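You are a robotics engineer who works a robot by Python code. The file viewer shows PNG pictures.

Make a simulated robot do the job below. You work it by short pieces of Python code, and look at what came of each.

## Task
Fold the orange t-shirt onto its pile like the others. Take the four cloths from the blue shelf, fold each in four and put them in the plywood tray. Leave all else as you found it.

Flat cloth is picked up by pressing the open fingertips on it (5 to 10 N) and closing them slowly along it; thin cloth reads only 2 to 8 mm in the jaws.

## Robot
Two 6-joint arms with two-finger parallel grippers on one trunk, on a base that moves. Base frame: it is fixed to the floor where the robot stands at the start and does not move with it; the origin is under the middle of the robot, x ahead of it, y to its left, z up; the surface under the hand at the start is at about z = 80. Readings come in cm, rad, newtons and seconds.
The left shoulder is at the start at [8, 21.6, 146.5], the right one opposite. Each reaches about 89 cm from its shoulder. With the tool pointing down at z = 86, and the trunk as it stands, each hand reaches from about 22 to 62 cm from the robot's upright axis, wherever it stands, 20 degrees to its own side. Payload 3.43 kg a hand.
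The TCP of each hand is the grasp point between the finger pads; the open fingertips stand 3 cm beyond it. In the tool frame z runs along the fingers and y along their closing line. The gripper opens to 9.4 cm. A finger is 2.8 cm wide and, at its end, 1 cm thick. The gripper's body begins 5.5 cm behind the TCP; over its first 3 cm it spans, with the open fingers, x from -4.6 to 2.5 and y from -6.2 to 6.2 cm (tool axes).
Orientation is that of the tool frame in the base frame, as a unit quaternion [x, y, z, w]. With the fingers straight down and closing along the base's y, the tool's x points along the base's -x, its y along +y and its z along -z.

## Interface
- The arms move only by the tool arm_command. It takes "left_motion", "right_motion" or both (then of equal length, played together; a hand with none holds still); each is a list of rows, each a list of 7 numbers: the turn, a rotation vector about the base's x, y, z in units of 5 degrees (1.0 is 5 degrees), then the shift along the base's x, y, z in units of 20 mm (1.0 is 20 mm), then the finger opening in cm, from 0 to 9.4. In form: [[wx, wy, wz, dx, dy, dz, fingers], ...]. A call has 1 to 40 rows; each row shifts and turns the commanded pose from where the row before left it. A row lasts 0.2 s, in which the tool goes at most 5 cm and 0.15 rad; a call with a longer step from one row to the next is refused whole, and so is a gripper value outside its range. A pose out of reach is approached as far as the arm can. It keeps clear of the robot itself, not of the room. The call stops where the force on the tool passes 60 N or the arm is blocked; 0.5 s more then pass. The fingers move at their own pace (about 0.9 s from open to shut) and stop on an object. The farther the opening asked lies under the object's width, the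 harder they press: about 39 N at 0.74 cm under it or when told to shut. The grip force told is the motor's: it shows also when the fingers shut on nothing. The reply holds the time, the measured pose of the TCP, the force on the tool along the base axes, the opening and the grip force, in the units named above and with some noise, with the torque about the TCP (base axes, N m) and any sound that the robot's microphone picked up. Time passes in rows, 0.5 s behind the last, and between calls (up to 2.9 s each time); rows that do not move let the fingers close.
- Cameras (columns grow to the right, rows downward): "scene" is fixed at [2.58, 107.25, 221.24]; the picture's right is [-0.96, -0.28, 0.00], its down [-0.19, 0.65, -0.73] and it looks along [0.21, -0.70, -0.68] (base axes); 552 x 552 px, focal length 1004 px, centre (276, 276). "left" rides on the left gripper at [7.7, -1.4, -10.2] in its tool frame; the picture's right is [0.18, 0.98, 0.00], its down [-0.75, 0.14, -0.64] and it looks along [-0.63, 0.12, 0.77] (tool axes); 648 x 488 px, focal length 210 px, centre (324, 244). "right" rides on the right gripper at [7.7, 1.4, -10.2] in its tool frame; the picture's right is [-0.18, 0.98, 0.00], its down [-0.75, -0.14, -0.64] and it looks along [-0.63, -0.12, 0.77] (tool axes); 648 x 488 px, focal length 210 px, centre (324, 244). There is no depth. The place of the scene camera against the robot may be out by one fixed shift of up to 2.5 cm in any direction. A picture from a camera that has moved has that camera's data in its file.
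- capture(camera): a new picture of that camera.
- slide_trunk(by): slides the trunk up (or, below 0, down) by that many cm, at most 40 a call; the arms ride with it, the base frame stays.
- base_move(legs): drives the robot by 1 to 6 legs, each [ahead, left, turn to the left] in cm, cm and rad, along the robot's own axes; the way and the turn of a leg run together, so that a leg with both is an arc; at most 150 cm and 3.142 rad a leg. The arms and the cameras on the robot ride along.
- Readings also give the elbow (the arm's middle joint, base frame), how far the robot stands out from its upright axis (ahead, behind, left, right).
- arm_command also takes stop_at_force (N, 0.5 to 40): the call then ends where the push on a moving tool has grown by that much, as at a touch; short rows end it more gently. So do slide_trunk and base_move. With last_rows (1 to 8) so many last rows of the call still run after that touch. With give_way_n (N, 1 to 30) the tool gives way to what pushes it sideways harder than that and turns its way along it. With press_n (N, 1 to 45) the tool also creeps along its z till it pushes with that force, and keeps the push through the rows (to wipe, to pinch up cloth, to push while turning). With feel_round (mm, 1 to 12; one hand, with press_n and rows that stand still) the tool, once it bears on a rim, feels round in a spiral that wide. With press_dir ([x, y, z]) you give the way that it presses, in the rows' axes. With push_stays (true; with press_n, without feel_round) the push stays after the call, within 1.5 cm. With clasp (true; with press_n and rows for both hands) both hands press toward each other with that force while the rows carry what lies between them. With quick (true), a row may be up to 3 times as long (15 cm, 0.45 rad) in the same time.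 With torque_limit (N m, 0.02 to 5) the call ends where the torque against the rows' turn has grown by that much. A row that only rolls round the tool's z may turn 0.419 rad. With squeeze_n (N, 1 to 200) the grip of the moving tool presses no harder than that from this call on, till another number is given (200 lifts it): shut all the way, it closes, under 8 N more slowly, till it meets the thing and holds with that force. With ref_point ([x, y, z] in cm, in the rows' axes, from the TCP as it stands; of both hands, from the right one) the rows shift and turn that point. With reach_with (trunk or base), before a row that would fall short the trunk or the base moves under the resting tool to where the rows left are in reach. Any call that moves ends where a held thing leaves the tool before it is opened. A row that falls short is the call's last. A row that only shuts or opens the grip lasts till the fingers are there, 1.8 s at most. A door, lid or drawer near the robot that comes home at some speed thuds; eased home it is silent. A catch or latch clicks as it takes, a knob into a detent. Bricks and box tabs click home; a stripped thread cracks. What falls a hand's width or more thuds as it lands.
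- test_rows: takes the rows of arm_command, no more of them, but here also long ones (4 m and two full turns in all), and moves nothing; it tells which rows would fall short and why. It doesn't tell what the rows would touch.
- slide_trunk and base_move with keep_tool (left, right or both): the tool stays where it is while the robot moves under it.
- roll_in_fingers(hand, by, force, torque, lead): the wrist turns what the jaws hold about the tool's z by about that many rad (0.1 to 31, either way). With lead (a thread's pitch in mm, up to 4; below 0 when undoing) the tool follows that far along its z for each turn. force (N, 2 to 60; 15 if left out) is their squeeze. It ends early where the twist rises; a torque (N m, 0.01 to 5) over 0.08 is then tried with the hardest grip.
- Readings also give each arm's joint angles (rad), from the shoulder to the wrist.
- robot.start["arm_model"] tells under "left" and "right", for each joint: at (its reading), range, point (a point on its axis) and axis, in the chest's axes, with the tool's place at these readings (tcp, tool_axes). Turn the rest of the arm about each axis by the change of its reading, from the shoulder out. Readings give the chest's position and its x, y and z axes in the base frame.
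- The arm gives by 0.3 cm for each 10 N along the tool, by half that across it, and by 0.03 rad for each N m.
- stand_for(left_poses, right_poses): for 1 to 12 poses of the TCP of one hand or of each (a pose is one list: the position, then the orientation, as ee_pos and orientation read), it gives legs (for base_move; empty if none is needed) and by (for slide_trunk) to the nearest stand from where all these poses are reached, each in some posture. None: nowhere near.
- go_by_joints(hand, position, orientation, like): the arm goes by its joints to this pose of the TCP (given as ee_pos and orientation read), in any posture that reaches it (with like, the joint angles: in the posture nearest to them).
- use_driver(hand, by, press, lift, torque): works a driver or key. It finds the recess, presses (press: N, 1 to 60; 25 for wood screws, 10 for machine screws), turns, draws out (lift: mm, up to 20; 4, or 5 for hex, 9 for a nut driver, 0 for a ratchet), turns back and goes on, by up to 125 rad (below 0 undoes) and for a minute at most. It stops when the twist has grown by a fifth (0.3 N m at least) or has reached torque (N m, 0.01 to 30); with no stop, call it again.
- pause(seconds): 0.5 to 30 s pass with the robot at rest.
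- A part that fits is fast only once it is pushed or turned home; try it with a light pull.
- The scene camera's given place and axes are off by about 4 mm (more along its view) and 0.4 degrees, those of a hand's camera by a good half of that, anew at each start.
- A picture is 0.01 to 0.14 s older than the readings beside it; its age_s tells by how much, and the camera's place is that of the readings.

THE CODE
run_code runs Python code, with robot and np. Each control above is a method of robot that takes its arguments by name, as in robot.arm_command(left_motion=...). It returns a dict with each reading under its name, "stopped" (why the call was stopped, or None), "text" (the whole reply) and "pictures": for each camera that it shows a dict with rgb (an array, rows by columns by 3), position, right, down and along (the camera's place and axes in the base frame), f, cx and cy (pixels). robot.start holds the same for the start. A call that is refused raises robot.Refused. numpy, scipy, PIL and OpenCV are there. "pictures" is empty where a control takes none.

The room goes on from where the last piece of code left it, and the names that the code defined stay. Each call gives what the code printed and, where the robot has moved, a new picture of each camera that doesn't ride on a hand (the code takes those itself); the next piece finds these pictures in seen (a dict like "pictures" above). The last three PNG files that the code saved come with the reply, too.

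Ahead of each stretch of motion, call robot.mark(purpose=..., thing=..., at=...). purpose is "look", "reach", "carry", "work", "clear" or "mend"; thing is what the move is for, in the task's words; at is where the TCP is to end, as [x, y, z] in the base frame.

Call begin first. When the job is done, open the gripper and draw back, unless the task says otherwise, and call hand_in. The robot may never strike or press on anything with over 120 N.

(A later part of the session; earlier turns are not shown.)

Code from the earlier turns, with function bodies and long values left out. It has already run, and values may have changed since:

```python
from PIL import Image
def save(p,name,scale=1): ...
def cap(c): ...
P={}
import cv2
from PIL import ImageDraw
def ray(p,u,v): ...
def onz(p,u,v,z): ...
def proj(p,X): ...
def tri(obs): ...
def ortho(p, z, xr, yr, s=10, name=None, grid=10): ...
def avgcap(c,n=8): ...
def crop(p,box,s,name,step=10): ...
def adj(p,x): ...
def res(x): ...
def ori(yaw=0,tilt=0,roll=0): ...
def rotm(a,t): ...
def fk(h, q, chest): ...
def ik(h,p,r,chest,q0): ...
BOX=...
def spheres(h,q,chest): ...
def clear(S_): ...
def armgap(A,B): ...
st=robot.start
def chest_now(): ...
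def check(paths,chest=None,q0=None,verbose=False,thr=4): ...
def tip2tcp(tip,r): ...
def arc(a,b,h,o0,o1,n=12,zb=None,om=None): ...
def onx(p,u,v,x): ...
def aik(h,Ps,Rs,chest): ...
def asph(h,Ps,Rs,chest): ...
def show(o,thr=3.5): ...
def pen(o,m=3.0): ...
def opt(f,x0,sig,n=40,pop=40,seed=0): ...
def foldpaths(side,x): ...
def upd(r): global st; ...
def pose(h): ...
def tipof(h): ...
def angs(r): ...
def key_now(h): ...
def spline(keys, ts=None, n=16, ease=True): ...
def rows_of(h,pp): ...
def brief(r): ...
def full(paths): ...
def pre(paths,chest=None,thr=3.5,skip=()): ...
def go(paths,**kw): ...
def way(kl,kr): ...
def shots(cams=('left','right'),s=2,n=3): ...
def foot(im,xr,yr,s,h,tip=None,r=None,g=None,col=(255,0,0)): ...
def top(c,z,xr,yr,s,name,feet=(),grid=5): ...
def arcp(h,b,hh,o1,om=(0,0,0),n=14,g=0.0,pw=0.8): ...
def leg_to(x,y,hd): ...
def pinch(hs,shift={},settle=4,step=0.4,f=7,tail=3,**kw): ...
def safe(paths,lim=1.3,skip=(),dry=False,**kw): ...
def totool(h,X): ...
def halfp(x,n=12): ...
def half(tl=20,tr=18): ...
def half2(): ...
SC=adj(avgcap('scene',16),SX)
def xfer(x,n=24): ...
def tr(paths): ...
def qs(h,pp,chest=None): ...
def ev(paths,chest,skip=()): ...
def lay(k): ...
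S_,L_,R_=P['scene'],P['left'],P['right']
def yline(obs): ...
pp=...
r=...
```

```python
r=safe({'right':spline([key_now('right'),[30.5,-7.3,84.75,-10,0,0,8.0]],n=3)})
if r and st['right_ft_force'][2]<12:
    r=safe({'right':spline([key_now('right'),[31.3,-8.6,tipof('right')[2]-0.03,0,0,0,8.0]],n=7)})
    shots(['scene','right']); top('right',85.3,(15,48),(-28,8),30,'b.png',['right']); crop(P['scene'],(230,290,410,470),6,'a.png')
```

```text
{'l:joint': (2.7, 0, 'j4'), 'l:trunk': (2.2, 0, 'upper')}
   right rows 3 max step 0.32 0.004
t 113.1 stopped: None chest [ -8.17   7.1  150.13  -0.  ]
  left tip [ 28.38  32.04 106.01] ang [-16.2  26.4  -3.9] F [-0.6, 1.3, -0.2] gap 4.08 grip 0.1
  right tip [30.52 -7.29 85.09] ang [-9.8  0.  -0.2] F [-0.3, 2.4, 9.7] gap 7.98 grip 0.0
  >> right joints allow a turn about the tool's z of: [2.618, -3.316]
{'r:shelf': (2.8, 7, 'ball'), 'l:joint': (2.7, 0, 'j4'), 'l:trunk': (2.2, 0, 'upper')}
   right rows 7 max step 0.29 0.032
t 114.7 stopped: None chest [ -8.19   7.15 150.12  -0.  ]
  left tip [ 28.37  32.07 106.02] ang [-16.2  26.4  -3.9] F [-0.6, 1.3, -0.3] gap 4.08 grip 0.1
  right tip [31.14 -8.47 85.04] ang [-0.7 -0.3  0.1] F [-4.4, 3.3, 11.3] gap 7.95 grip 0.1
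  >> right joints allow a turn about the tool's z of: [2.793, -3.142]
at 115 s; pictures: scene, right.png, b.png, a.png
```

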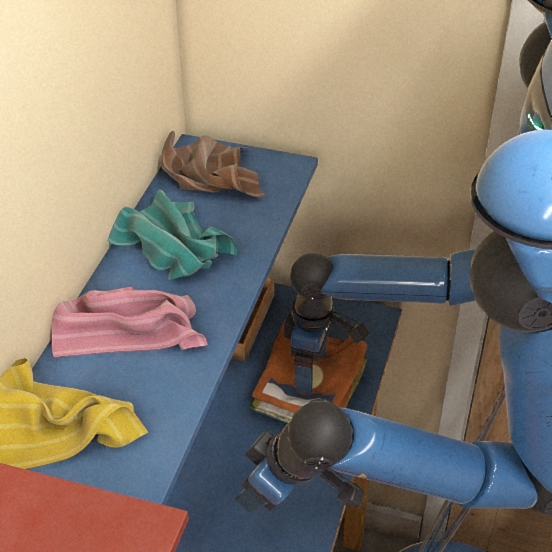

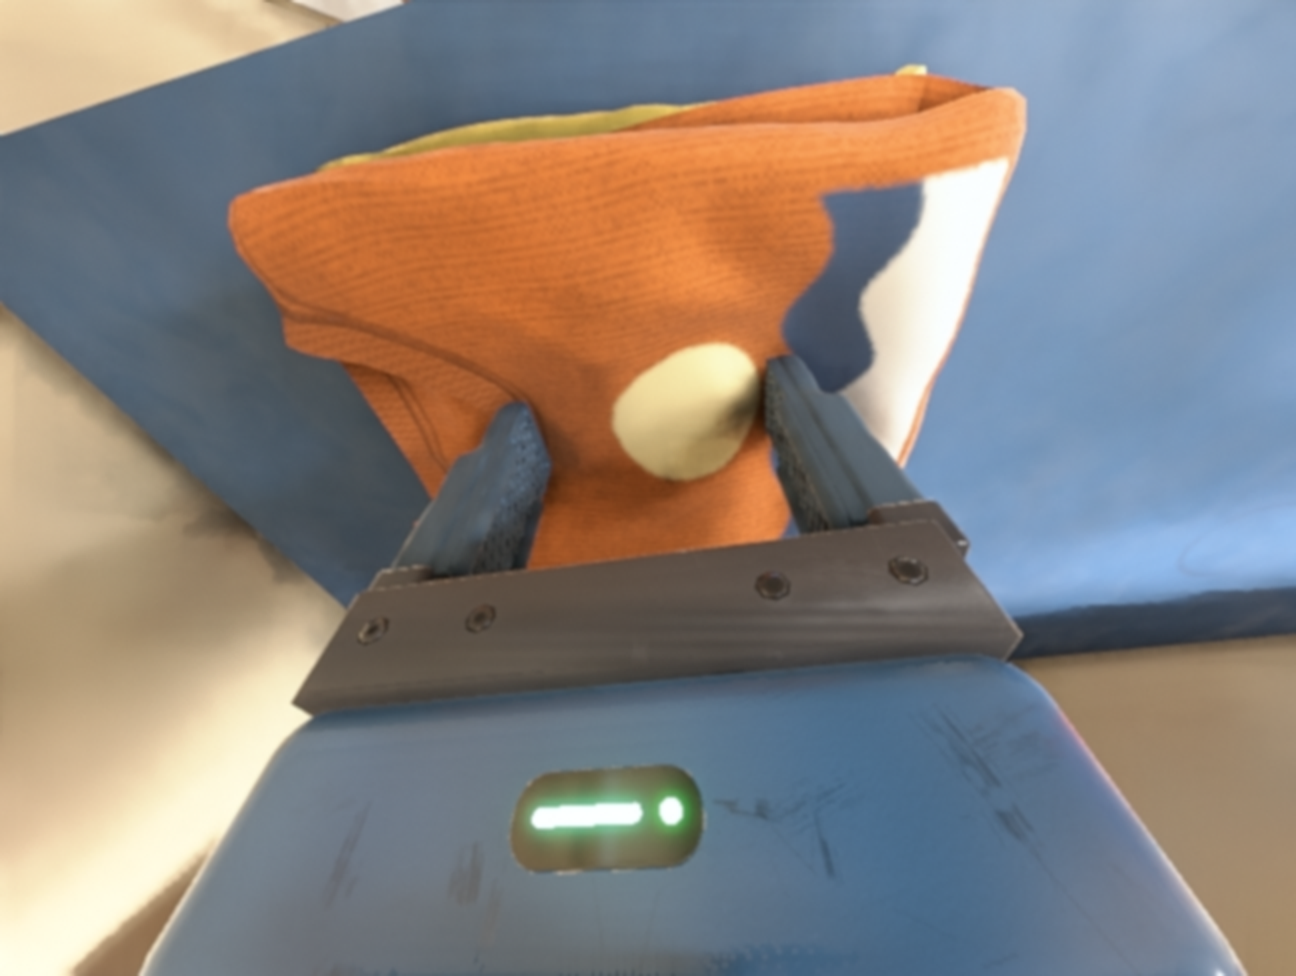

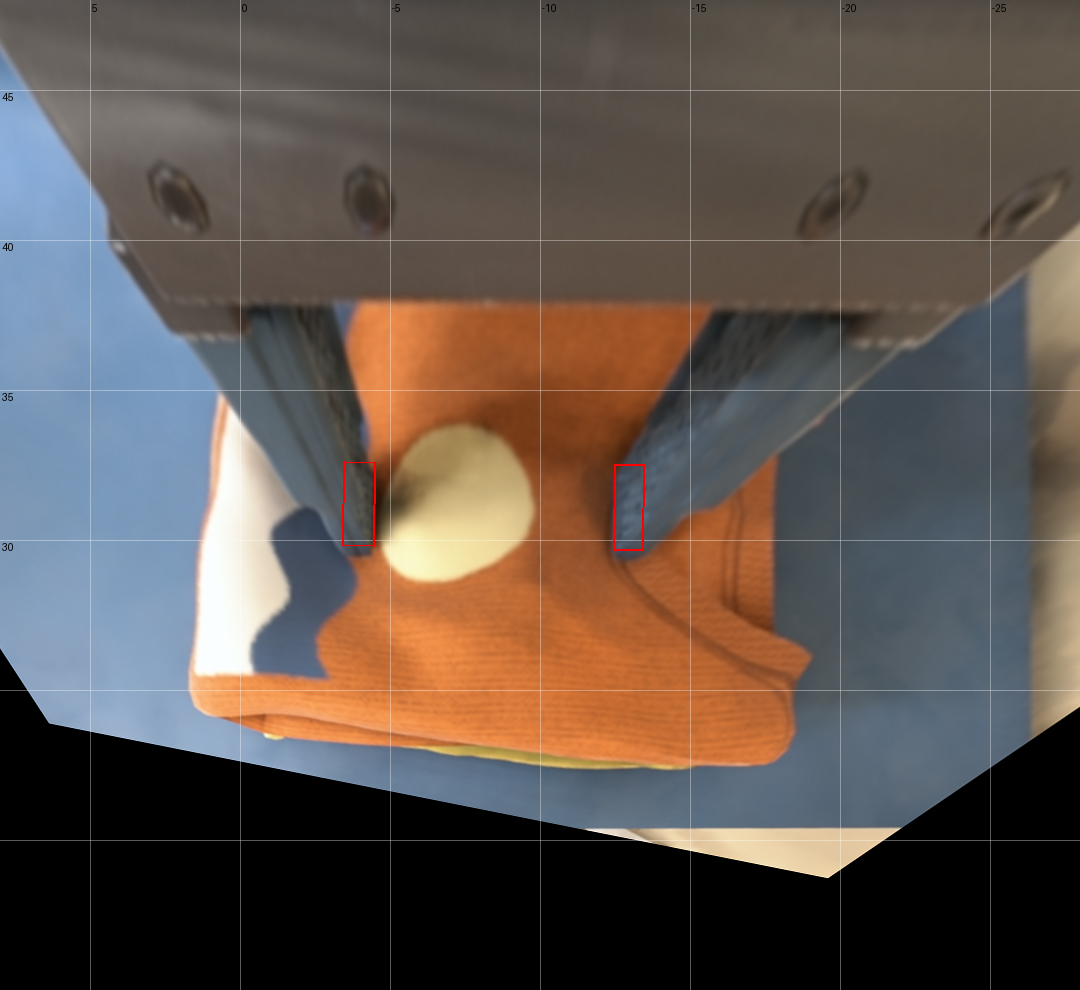

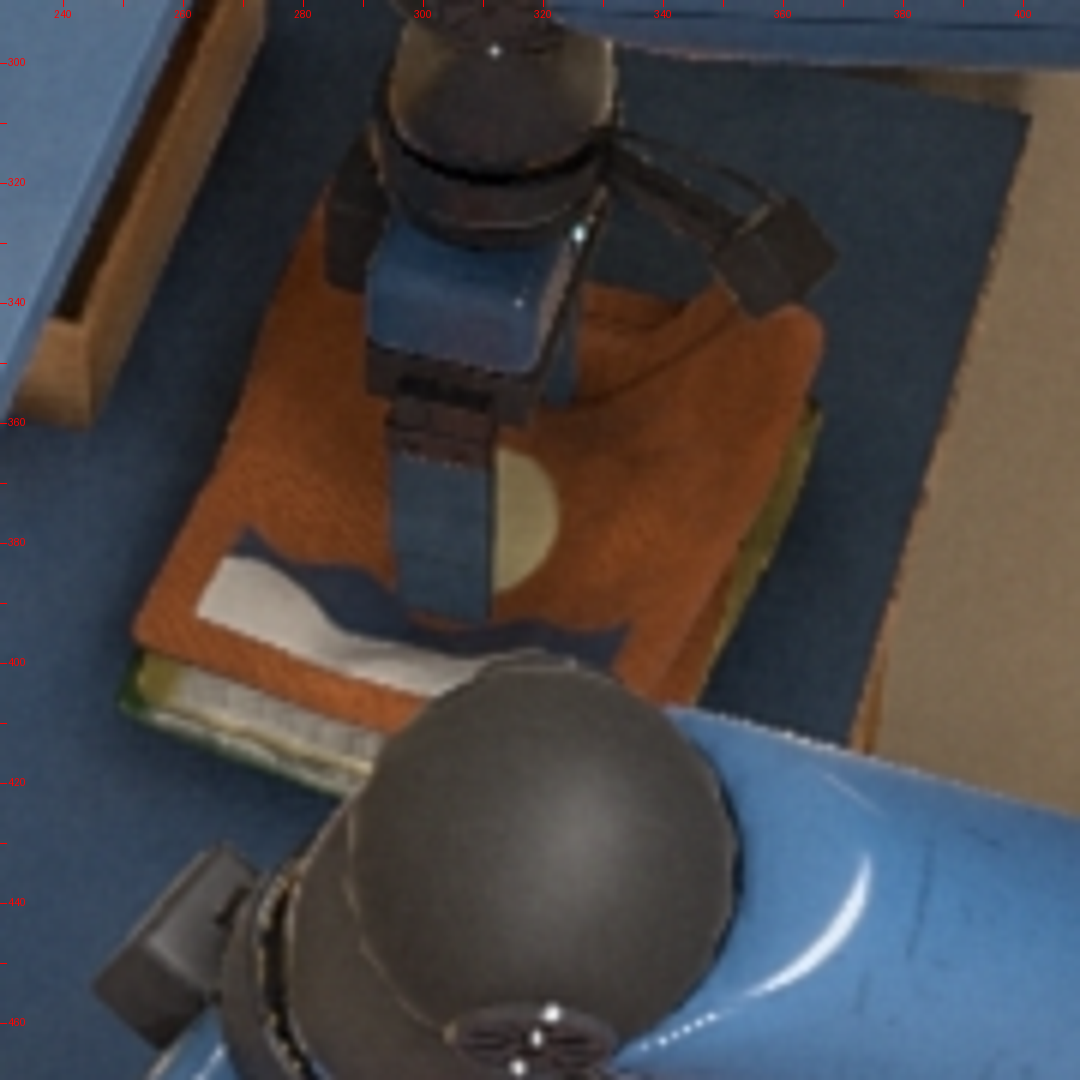

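```python
robot.mark(purpose='clear',thing='orange t-shirt: lift off',at=[31,-7,98])
r=safe({'right':spline([key_now('right'),[31.2,-8.5,87,0,2,0,7.5],[31,-7,95,2,16,0,4]],[0,.3,1],n=8)})
robot.mark(purpose='reach',thing='pink cloth on the blue shelf',at=[34,3,123])
r=upd(robot.base_move(legs=[leg_to(-12,12,0)])); brief(r)
kl,kr=key_now('left'),key_now('right')
pp={'left':spline([kl,[28,31,115,-22,38,-2,3.4],[35,23,121,-28,45,0,3.2]],[0,.5,1],n=16),'right':spline([kr,[30,-0.5,110,10,33,0,3.4],[36,2,121,18,45,0,3.2]],[0,.52,1],n=16)}
r=safe(pp)
shots(['scene','left','right'],n=6); save(P['left'],'left.png',2); save(P['right'],'right.png',2); crop(P['scene'],(230,290,410,470),4,'a.png')
```

```text
{'r:shelf': (2.8, 1, 'ball'), 'l:joint': (2.7, 0, 'j4'), 'l:trunk': (2.2, 0, 'upper')}
   right rows 8 max step 1.81 0.057
t 117.6 stopped: None chest [ -8.03   7.01 150.11  -0.  ]
  left tip [ 28.47  31.97 106.01] ang [-16.4  26.3  -3.9] F [-1.8, 1.3, 0.3] gap 4.08 grip 0.0
  right tip [31.08 -7.16 94.59] ang [ 2.3 16.2  0.4] F [-1.3, -1.8, -1.1] gap 3.99 grip 0.1
  >> right joints allow a turn about the tool's z of: [2.618, -3.142]
t 119.3 stopped: None chest [-12.35  12.42 150.11  -0.  ]
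  left tip [ 24.22  37.3  106.02] ang [-16.2  26.5  -4. ] F [0.5, -1.0, 1.5] gap 4.08 grip 0.2
  right tip [26.93 -1.88 94.7 ] ang [ 2.5 16.2 -0. ] F [1.7, -0.3, 0.0] gap 3.99 grip 0.1
{'l:joint': (-0.9, 9, 'j4'), 'r:joint': (0.8, 13, 'j4'), 'l:trunk': (2.2, 0, 'upper')}
   left rows 16 max step 1.81 0.032
   right rows 16 max step 2.22 0.047
left hand would fall short: row 6, 7, 8, 9 (row 6: joint 3 at its end (1 is at the shoulder); short by 0.6 cm and 0.017 rad; another posture of the arm reaches the last pose; with reach_with the robot looks for a place from which the rows are in reach)
NOT RUN {'l:joint': (np.float64(-0.8572229017365363), np.int64(9), 'j4'), 'test': 1}
at 119 s; pictures: scene, left.png, right.png, a.png
```

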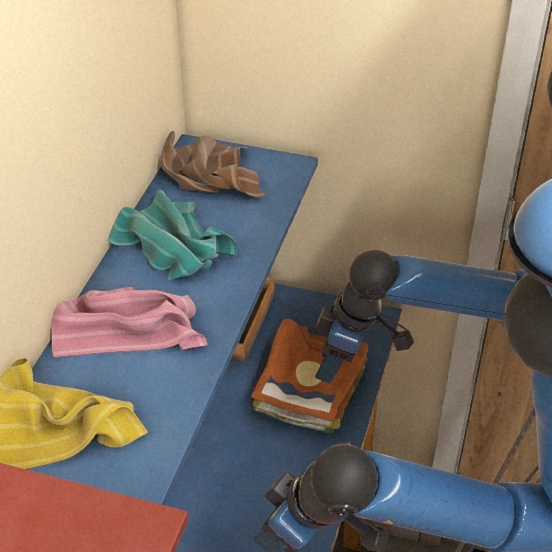

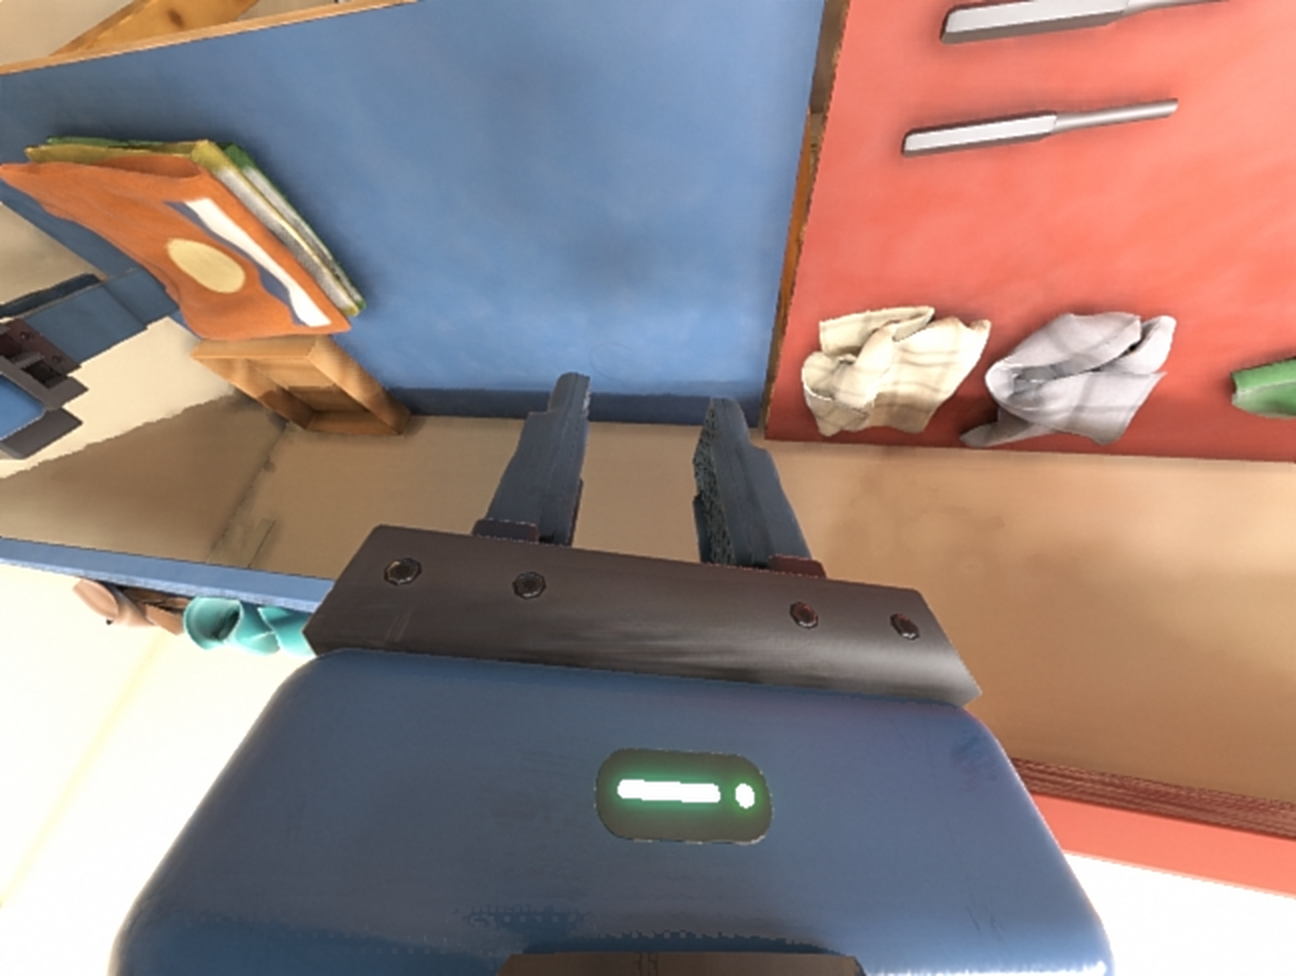

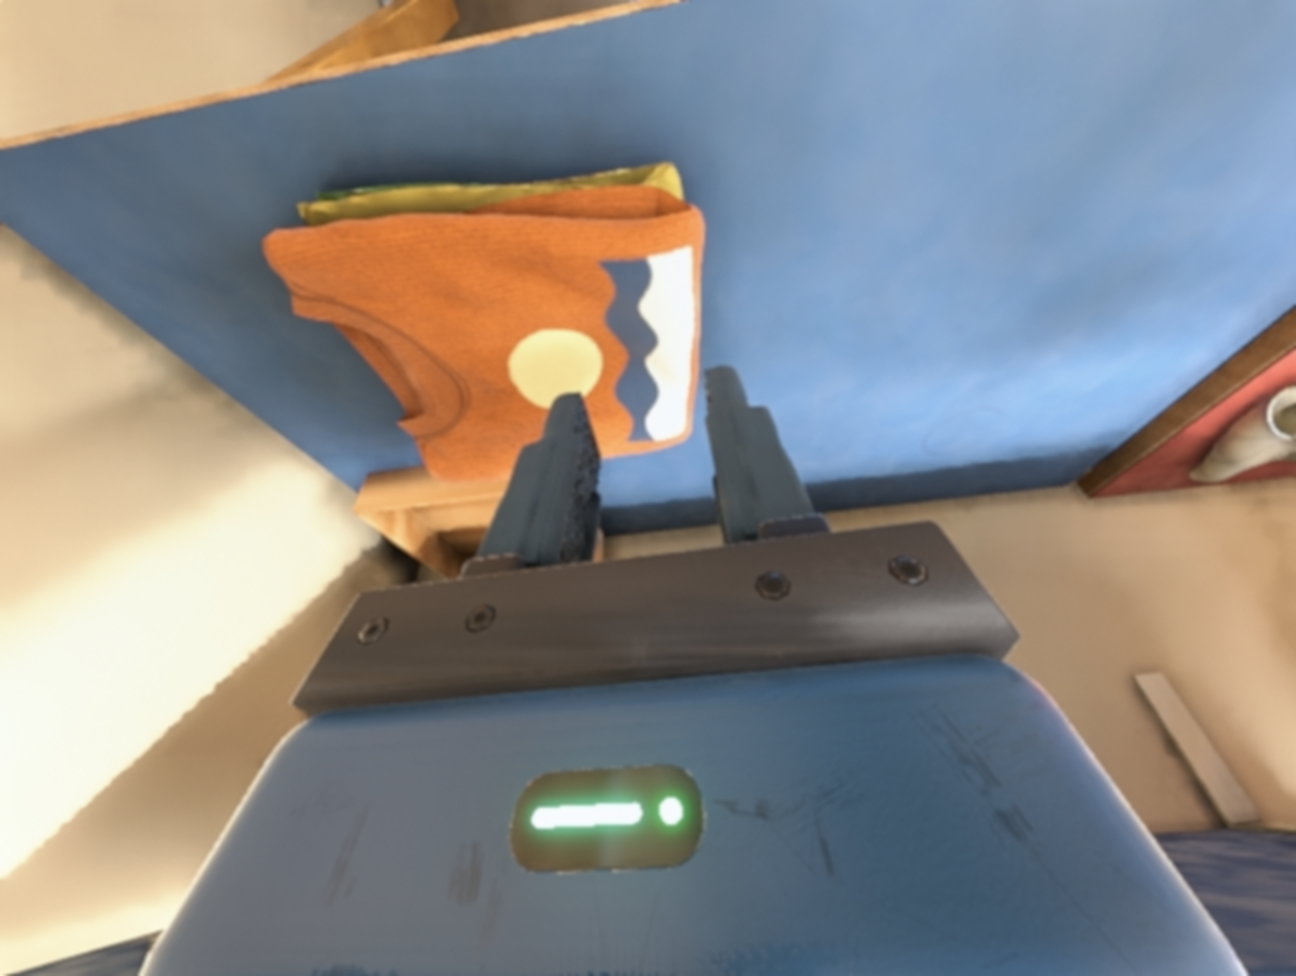

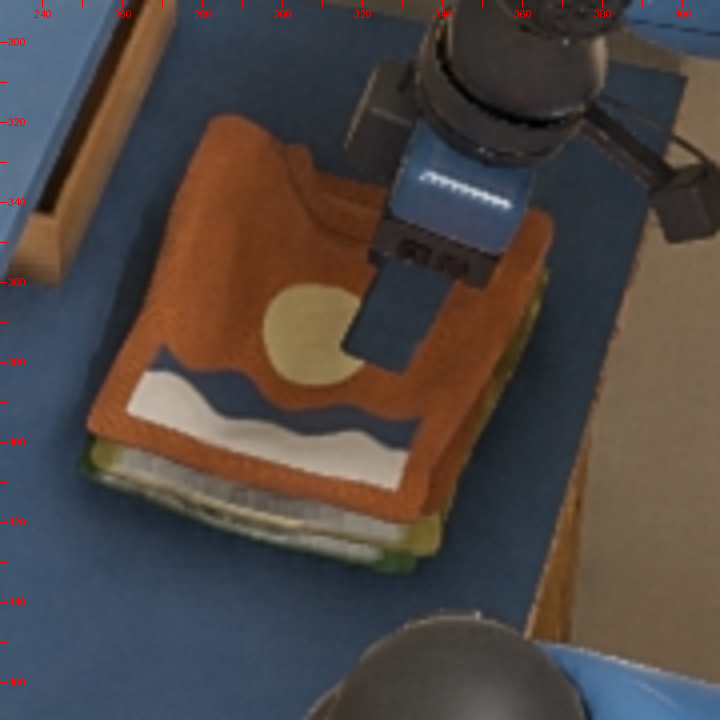

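```python
kl,kr=key_now('left'),key_now('right')
pp={'left':spline([kl,[32,29,113,-22,35,-2,3.4],[36.5,22,120.5,-28,44,0,3.2]],[0,.55,1],n=16),'right':spline([kr,[32,-0.5,109,10,32,0,3.4],[37.5,2,120.5,18,44,0,3.2]],[0,.52,1],n=16)}
r=safe(pp)
if r: shots(['scene','left','right'],n=8); save(P['left'],'left.png',2); save(P['right'],'right.png',2)
```

```text
{'l:joint': (1.9, 16, 'j4'), 'r:joint': (2.0, 16, 'j4'), 'l:trunk': (2.2, 0, 'upper')}
   left rows 16 max step 1.91 0.029
   right rows 16 max step 2.21 0.046
t 123.4 stopped: None chest [-12.01  12.04 150.11  -0.  ]
  left tip [ 36.68  21.77 120.48] ang [-27.9  43.9   0.3] F [-0.8, 0.6, 0.8] gap 3.18 grip 0.1
  right tip [ 37.64   1.75 120.36] ang [17.6 43.7  0.4] F [0.1, -2.1, -0.4] gap 3.39 grip 0.0
  >> left joints allow a turn about the tool's z of: [2.793, -3.142]
  >> right joints allow a turn about the tool's z of: [2.967, -2.967]
at 123 s; pictures: scene, scene.png, left.png, right.png
```

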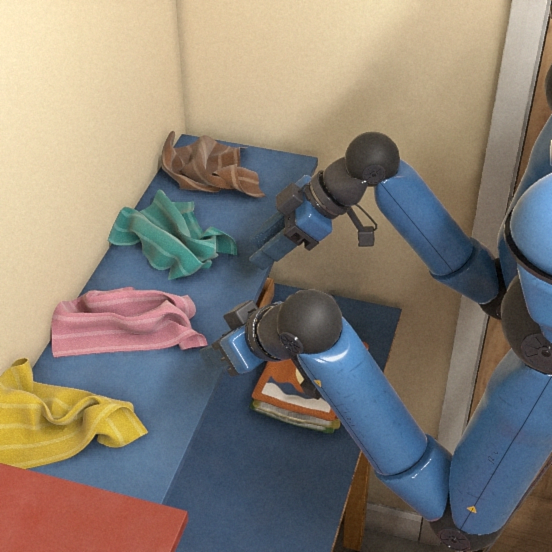

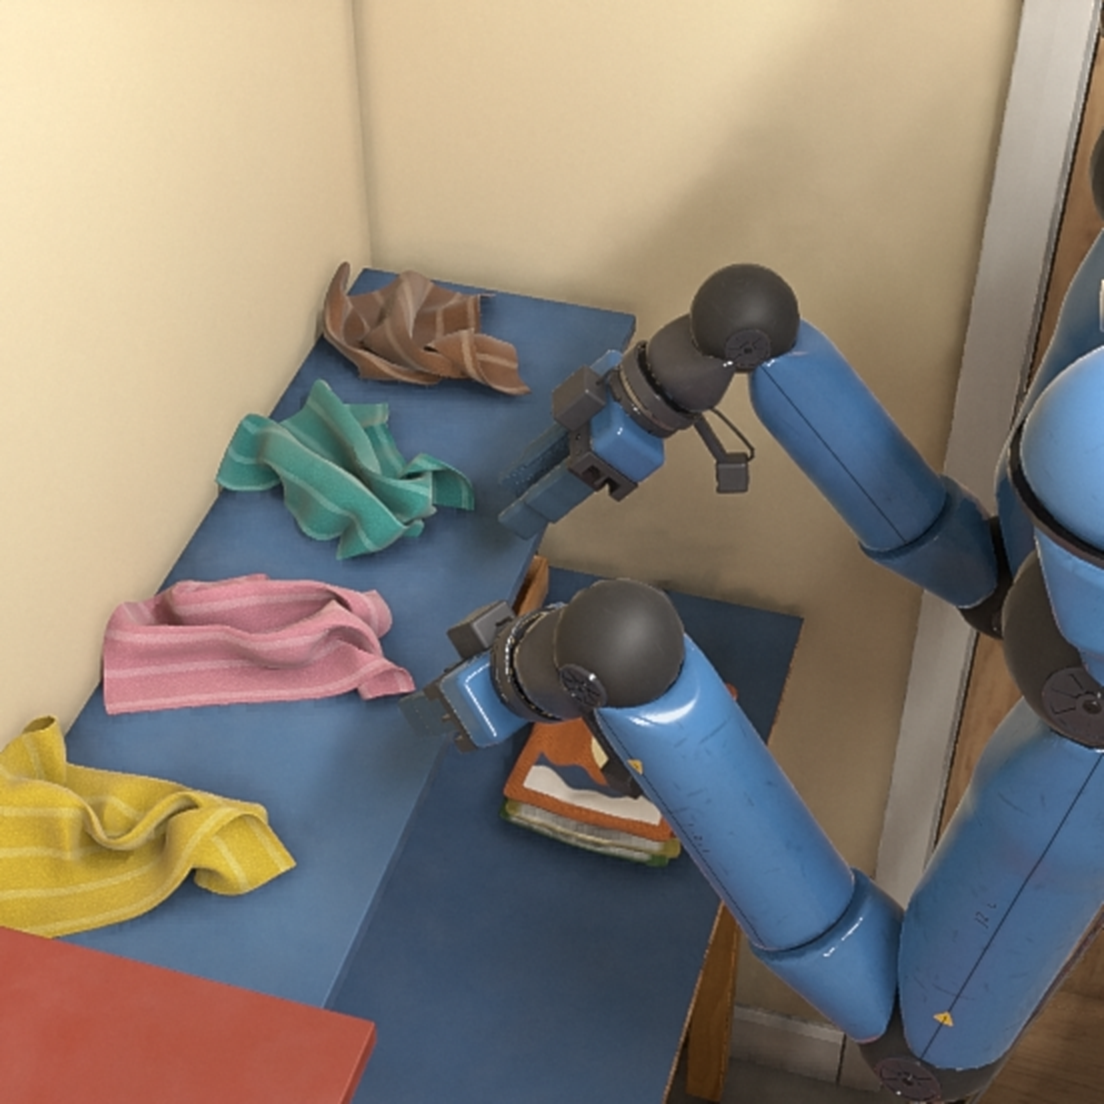

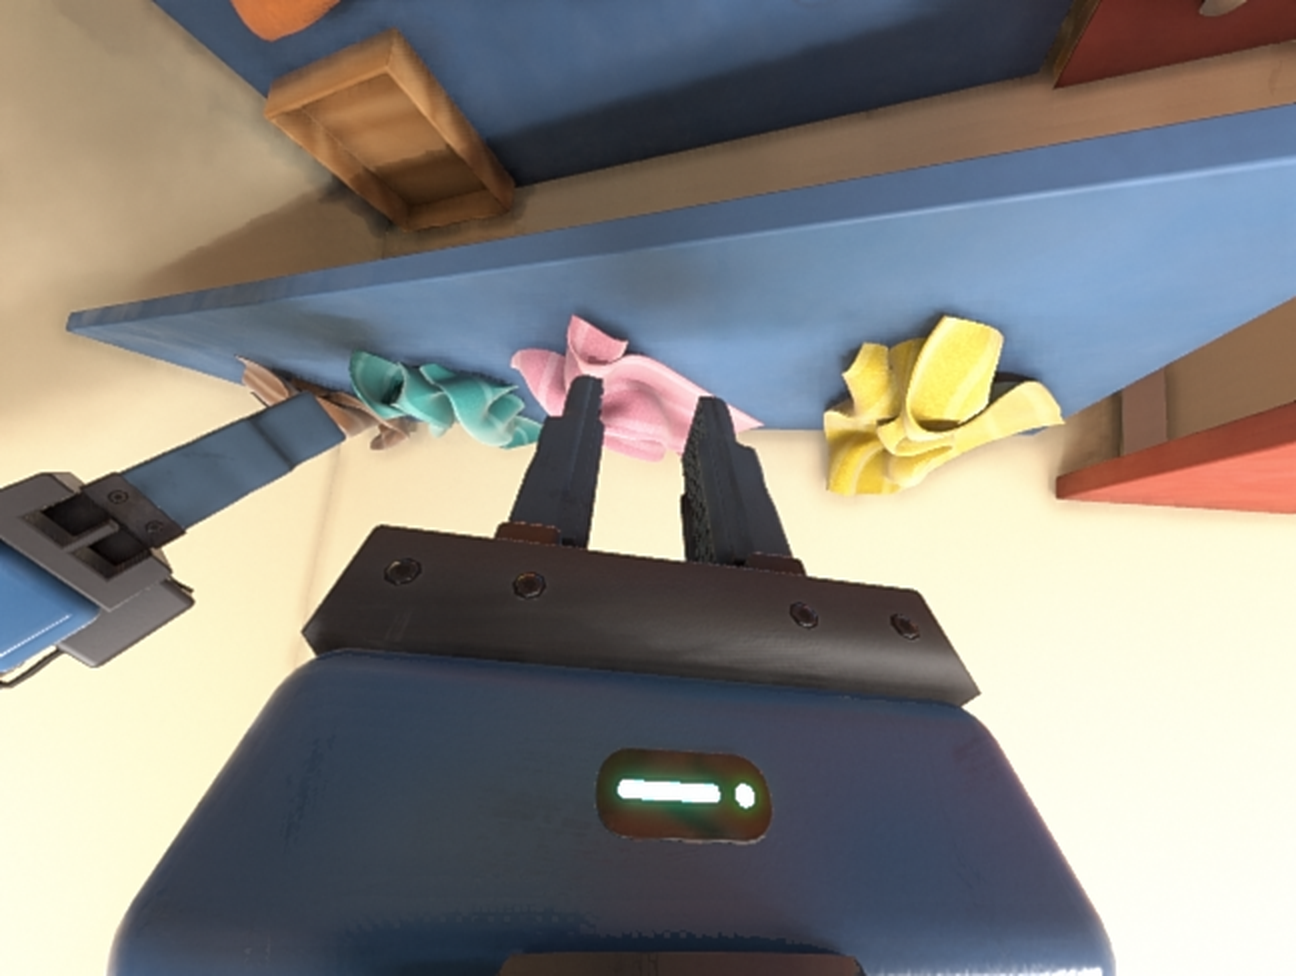

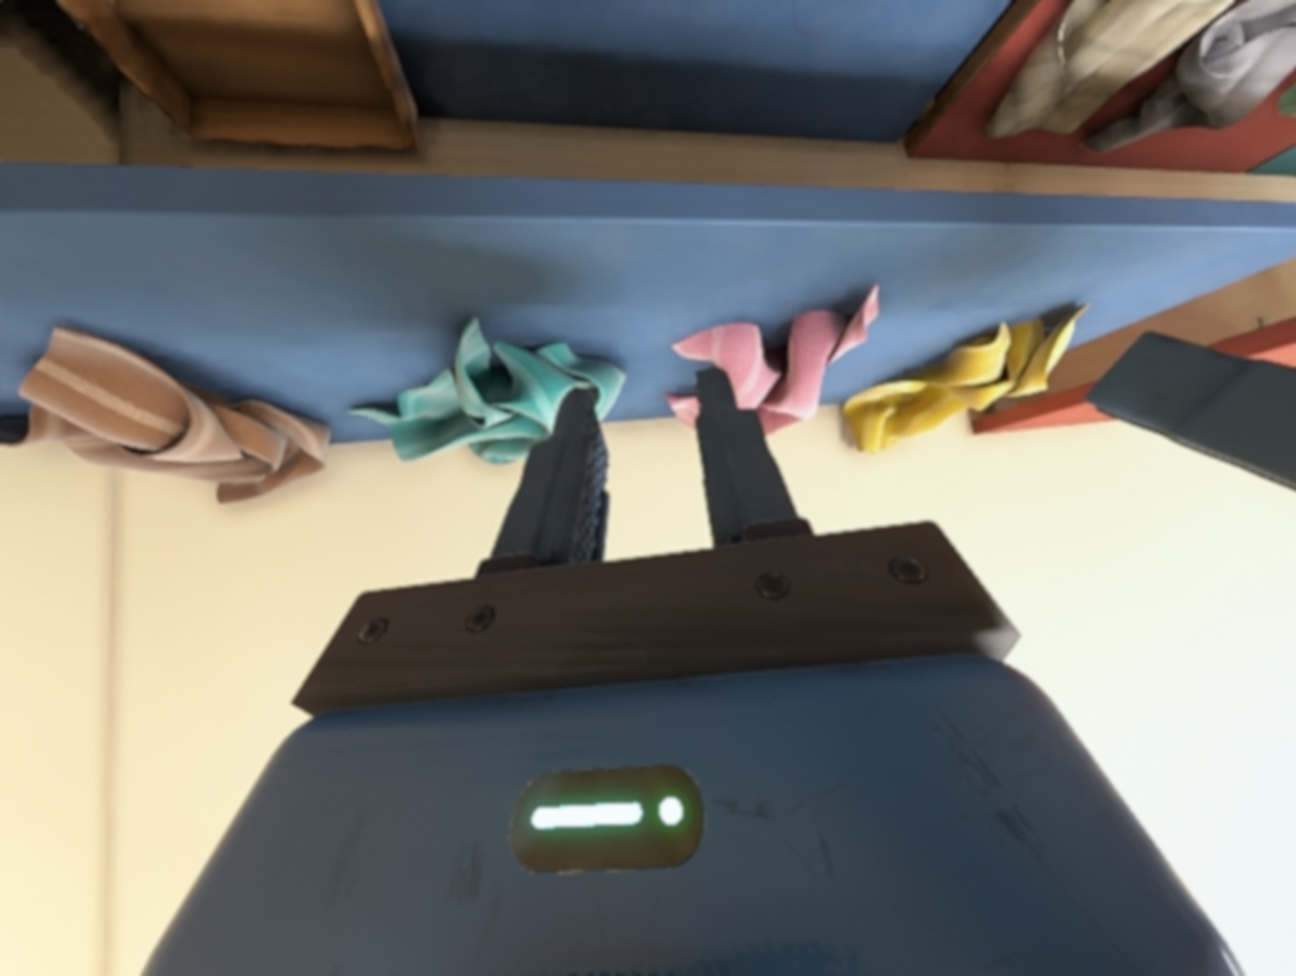

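```python
def vcam(p,T,span,N=700):
    T=np.array(T,float); a=T-p['position']; d=np.linalg.norm(a); a/=d
    rt=np.cross(a,[0,0,1.]); 
    if np.linalg.norm(rt)<0.15: rt=np.cross(a,[1.,0,0])
    rt/=np.linalg.norm(rt); dn=np.cross(a,rt); f=N*d/span
    q=dict(position=p['position'],along=a,right=rt,down=dn,f=f,cx=N/2,cy=N/2)
    U,V=np.meshgrid(np.arange(N),np.arange(N)); W=q['position']+a+rt*((U-N/2)/f)[...,None]+dn*((V-N/2)/f)[...,None]
    uv=proj(p,W).astype(np.float32)
    # pixel centres: index i lies at i+0.5
    q['rgb']=cv2.remap(p['rgb'],uv[...,0]-PXO,uv[...,1]-PXO,cv2.INTER_CUBIC); return q
PXO=0.0
V={}
def vshow(q,marks=()):
    im=Image.fromarray(q['rgb']); d=ImageDraw.Draw(im,'RGBA'); N=im.width
    for t in range(0,N,50):
        d.line([(t,0),(t,6)],fill=(255,0,0)); d.line([(0,t),(6,t)],fill=(255,0,0))
        if t%100==0:
            d.text((t+2,6),str(t),fill=(255,0,0)); d.text((8,t-4),str(t),fill=(255,0,0))
            for s_ in range(100,N,100): d.line([(t-3,s_),(t+3,s_)],fill=(255,255,255,150)); d.line([(t,s_-3),(t,s_+3)],fill=(255,255,255,150))
    for m in marks:
        m=np.atleast_2d(m); uv=proj(q,m)
        if len(m)==1: u,v=uv[0]; d.ellipse([u-4,v-4,u+4,v+4],outline=(0,255,0),width=2)
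        else: d.line([tuple(x) for x in uv],fill=(0,255,0),width=1)
    return im
def views(T,span=24,cams=('scene','left','right'),N=900,marks=(),src=None):
    src=src or P
    for c,nm in zip(cams,['a.png','b.png','c.png']):
        V[c[0]]=vcam(src[c],T,span,N); vshow(V[c[0]],marks).save(nm)
def T3(name,**k):
    X,e=tri([(V[c],*uv) for c,uv in k.items()]); print(name,X.round(2),[x.tolist() for x in e]); return X
PS1=dict(P)
views([48,14,114.5],24)
```

```text
at 123 s; pictures: a.png, b.png, c.png
```

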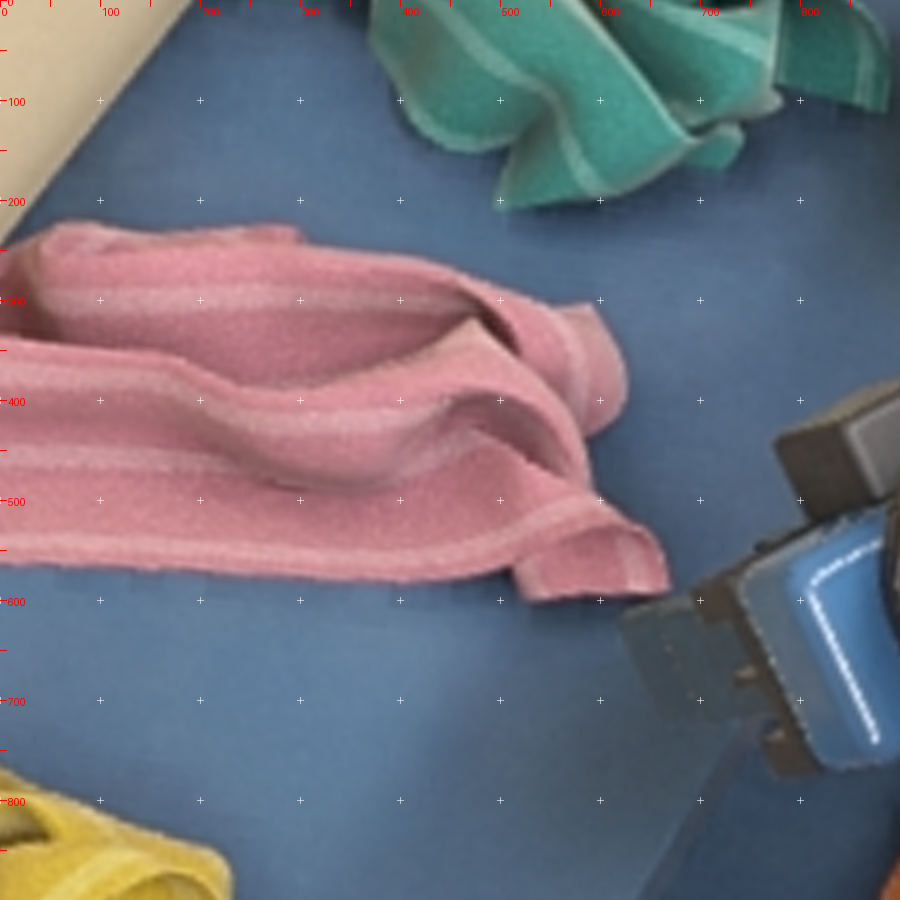

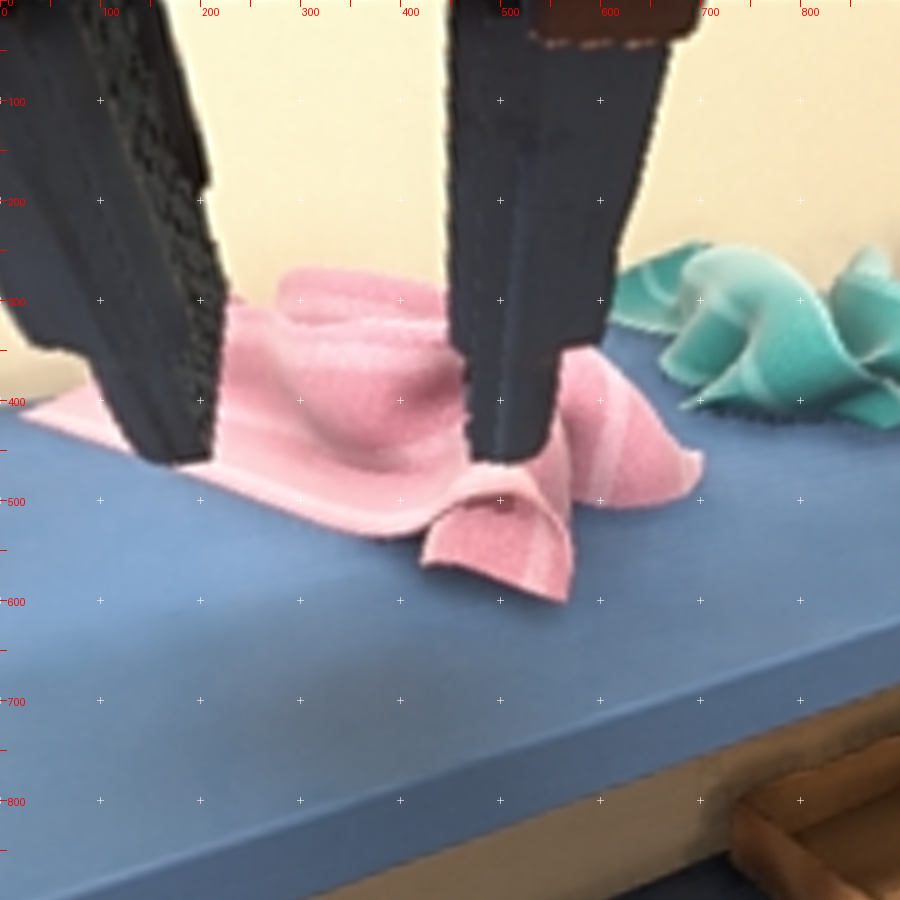

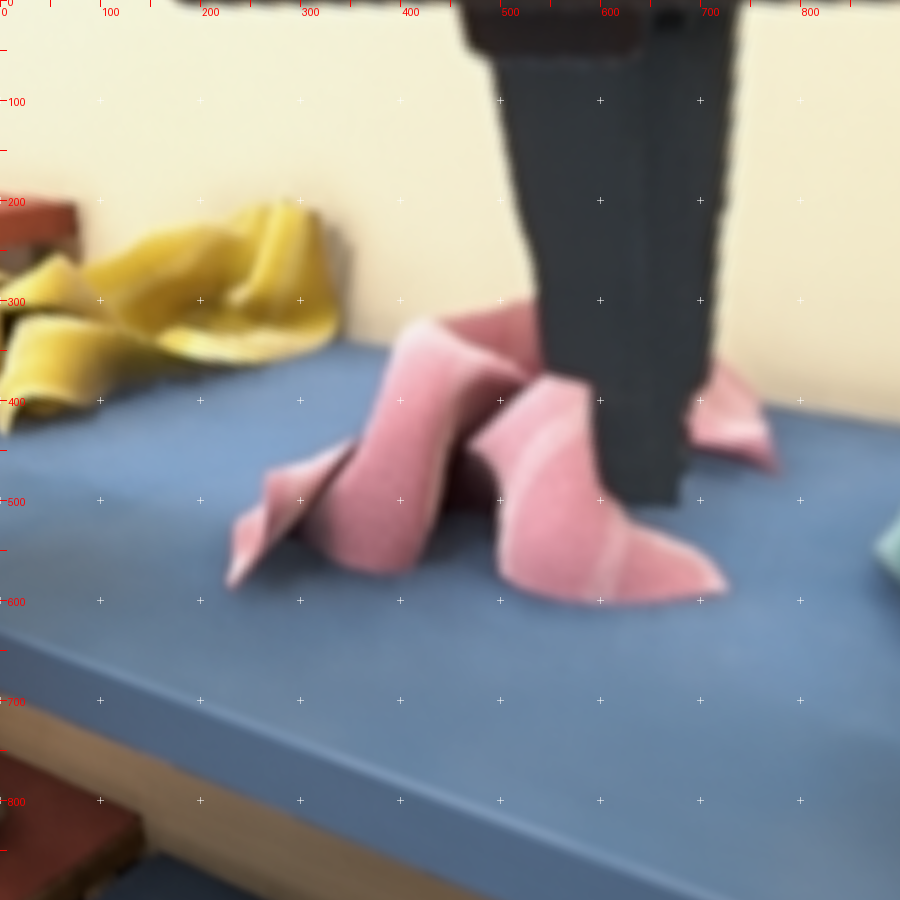

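```python
C1=T3('C1',s=(668,591),l=(567,601),r=(230,588))
k1=T3('kink',s=(527,600),l=(422,563))
t1=T3('tube top',s=(600,522),l=(500,492))
t2=T3('tube side',s=(652,530),l=(565,530),r=(238,522))
C2=T3('C2',s=(590,305),l=(700,452),r=(728,590))
e2=T3('C2 stripe at hem',s=(588,432),l=(603,505),r=(603,600))
e3=T3('C2 stripe at side',s=(555,310),r=(620,525))
print('C0',tri([(P['scene'],53,356),(V['l'],20,415)])[0].round(1)); T3('C3',s=(297,230),r=(778,470))
views([44.5,12,114],13)
```

```text
C1 [ 40.86  15.16 113.33] [[8.4, 1.3], [-6.5, 8.9], [8.9, -10.2]]
kink [ 44.36  16.81 113.22] [[2.1, -5.2], [-4.4, 4.5]]
tube top [ 42.97  15.45 115.34] [[0.2, -0.3], [-0.3, 0.3]]
tube side [ 41.31  14.99 114.91] [[12.7, 11.4], [-7.3, 3.1], [16.1, -14.0]]
C2 [ 47.43   5.89 113.  ] [[3.9, 1.8], [-2.0, 7.7], [5.8, -11.6]]
C2 stripe at hem [ 46.61   9.24 112.04] [[-18.0, -14.7], [18.6, 14.7], [-17.2, -4.9]]
C2 stripe at side [ 47.35   8.34 114.27] [[5.4, 20.4], [17.0, -17.1]]
C0 [ 61.8  23.1 112.9]
C3 [ 55.94   7.17 113.07] [[1.9, 13.4], [9.4, -9.0]]
at 123 s; pictures: a.png, b.png, c.png
```

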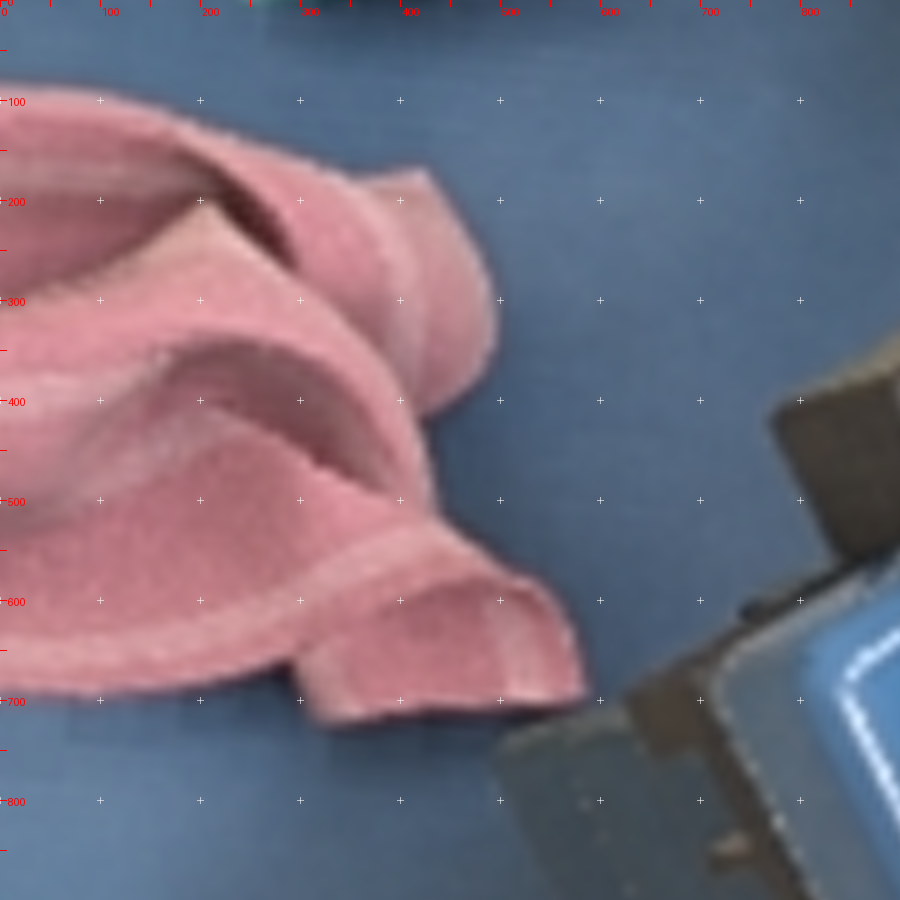

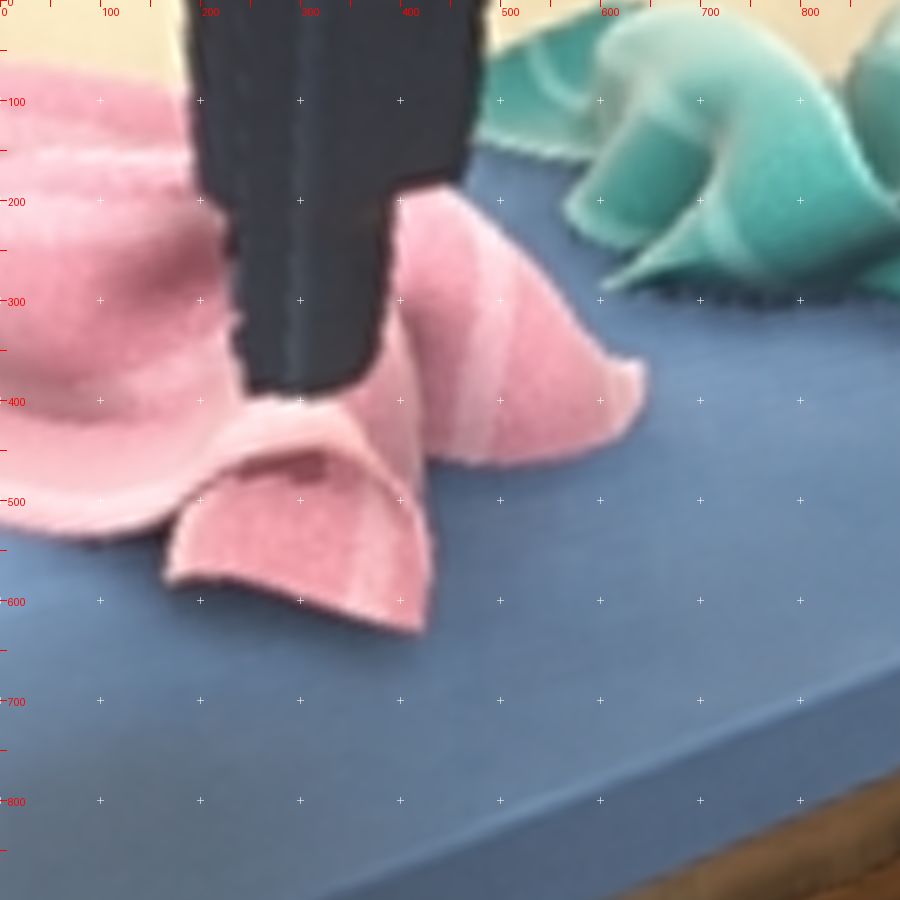

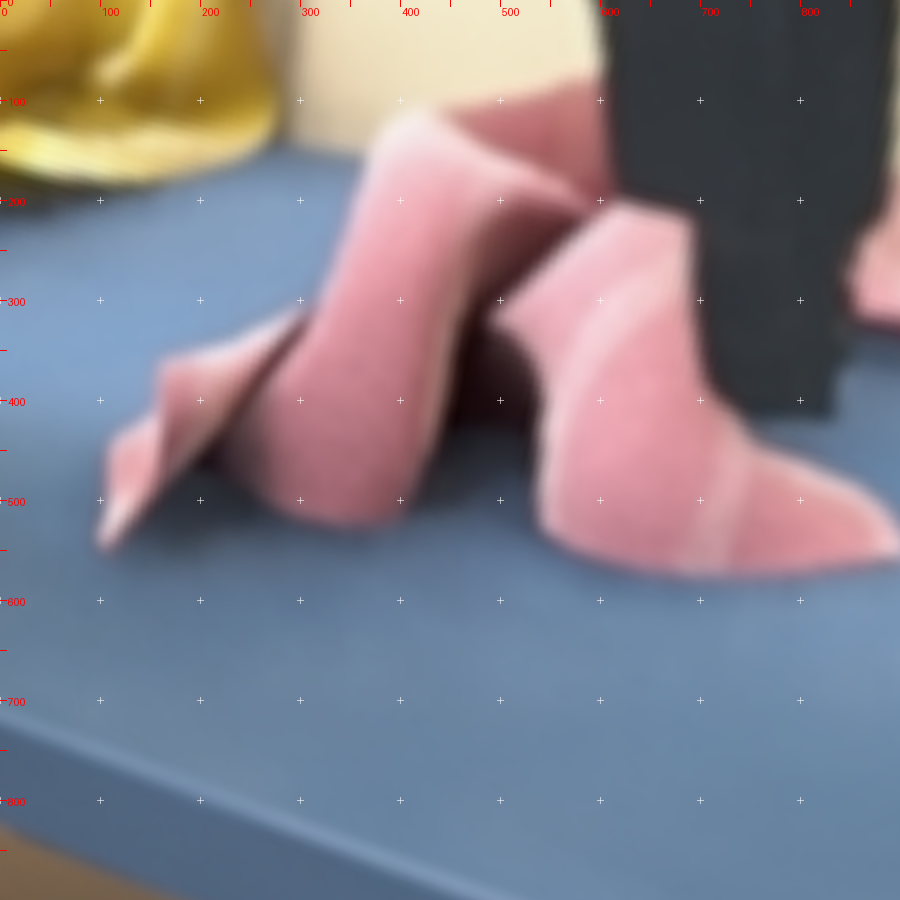

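```python
def overlay(k):
    tip=np.array(k[:3],float); r=ori(*k[3:6]); g=k[6]; out=[]
    for sg in (-1,1):
        out.append(np.array([tip+r.apply([a,sg*g/2,b]) for a,b in [(-1.4,-3),(-1.4,0),(1.4,0),(1.4,-3)]]))
    return out
GL=[42.6,15.4,113.95,3,32,0,3.2]; GR=[47.6,7.15,113.9,20,31,0,3.2]
def back(k,d,up=0):
    k=list(k); k[:3]=np.array(k[:3])-d*ori(*k[3:6]).apply([0,0,1])+[0,0,up]; return k
pp={'left':spline([key_now('left'),back(GL,2.5,0.5)],n=10),'right':spline([key_now('right'),back(GR,2.5,0.8)],n=10)}
pre({'left':spline([back(GL,2.5),GL],n=3),'right':spline([back(GR,2.5),GR],n=3)})
robot.mark(purpose='reach',thing='pink cloth: its two front corners',at=[41,15.3,116.5])
r=safe(pp)
if r:
    shots(['scene','left','right'],n=6); views([44.5,11.5,114],16,marks=overlay(GL)+overlay(GR))
```

```text
{'l:joint': (2.9, 0, 'j6'), 'arms': (1.2, 3, 'body/body')}
   left rows 3 max step 1.06 0.0
   right rows 3 max step 1.06 0.0
{'l:joint': (1.8, 0, 'j4'), 'r:joint': (2.0, 0, 'j4'), 'arms': (1.5, 10, 'body/body')}
   left rows 10 max step 1.25 0.075
   right rows 10 max step 1.43 0.029
t 125.9 stopped: None chest [-11.98  12.03 150.11  -0.  ]
  left tip [ 41.32  15.38 116.55] ang [ 2.8 32.2 -0.1] F [-1.2, 0.4, 2.3] gap 3.18 grip 0.1
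  right tip [ 46.38   6.78 116.86] ang [20.3 31.1 -0.1] F [-0.1, -0.2, -1.2] gap 3.39 grip 0.1
  >> left joints allow a turn about the tool's z of: [3.316, -1.222]
  >> right joints allow a turn about the tool's z of: [2.967, -2.967]
at 126 s; pictures: scene, a.png, b.png, c.png
```

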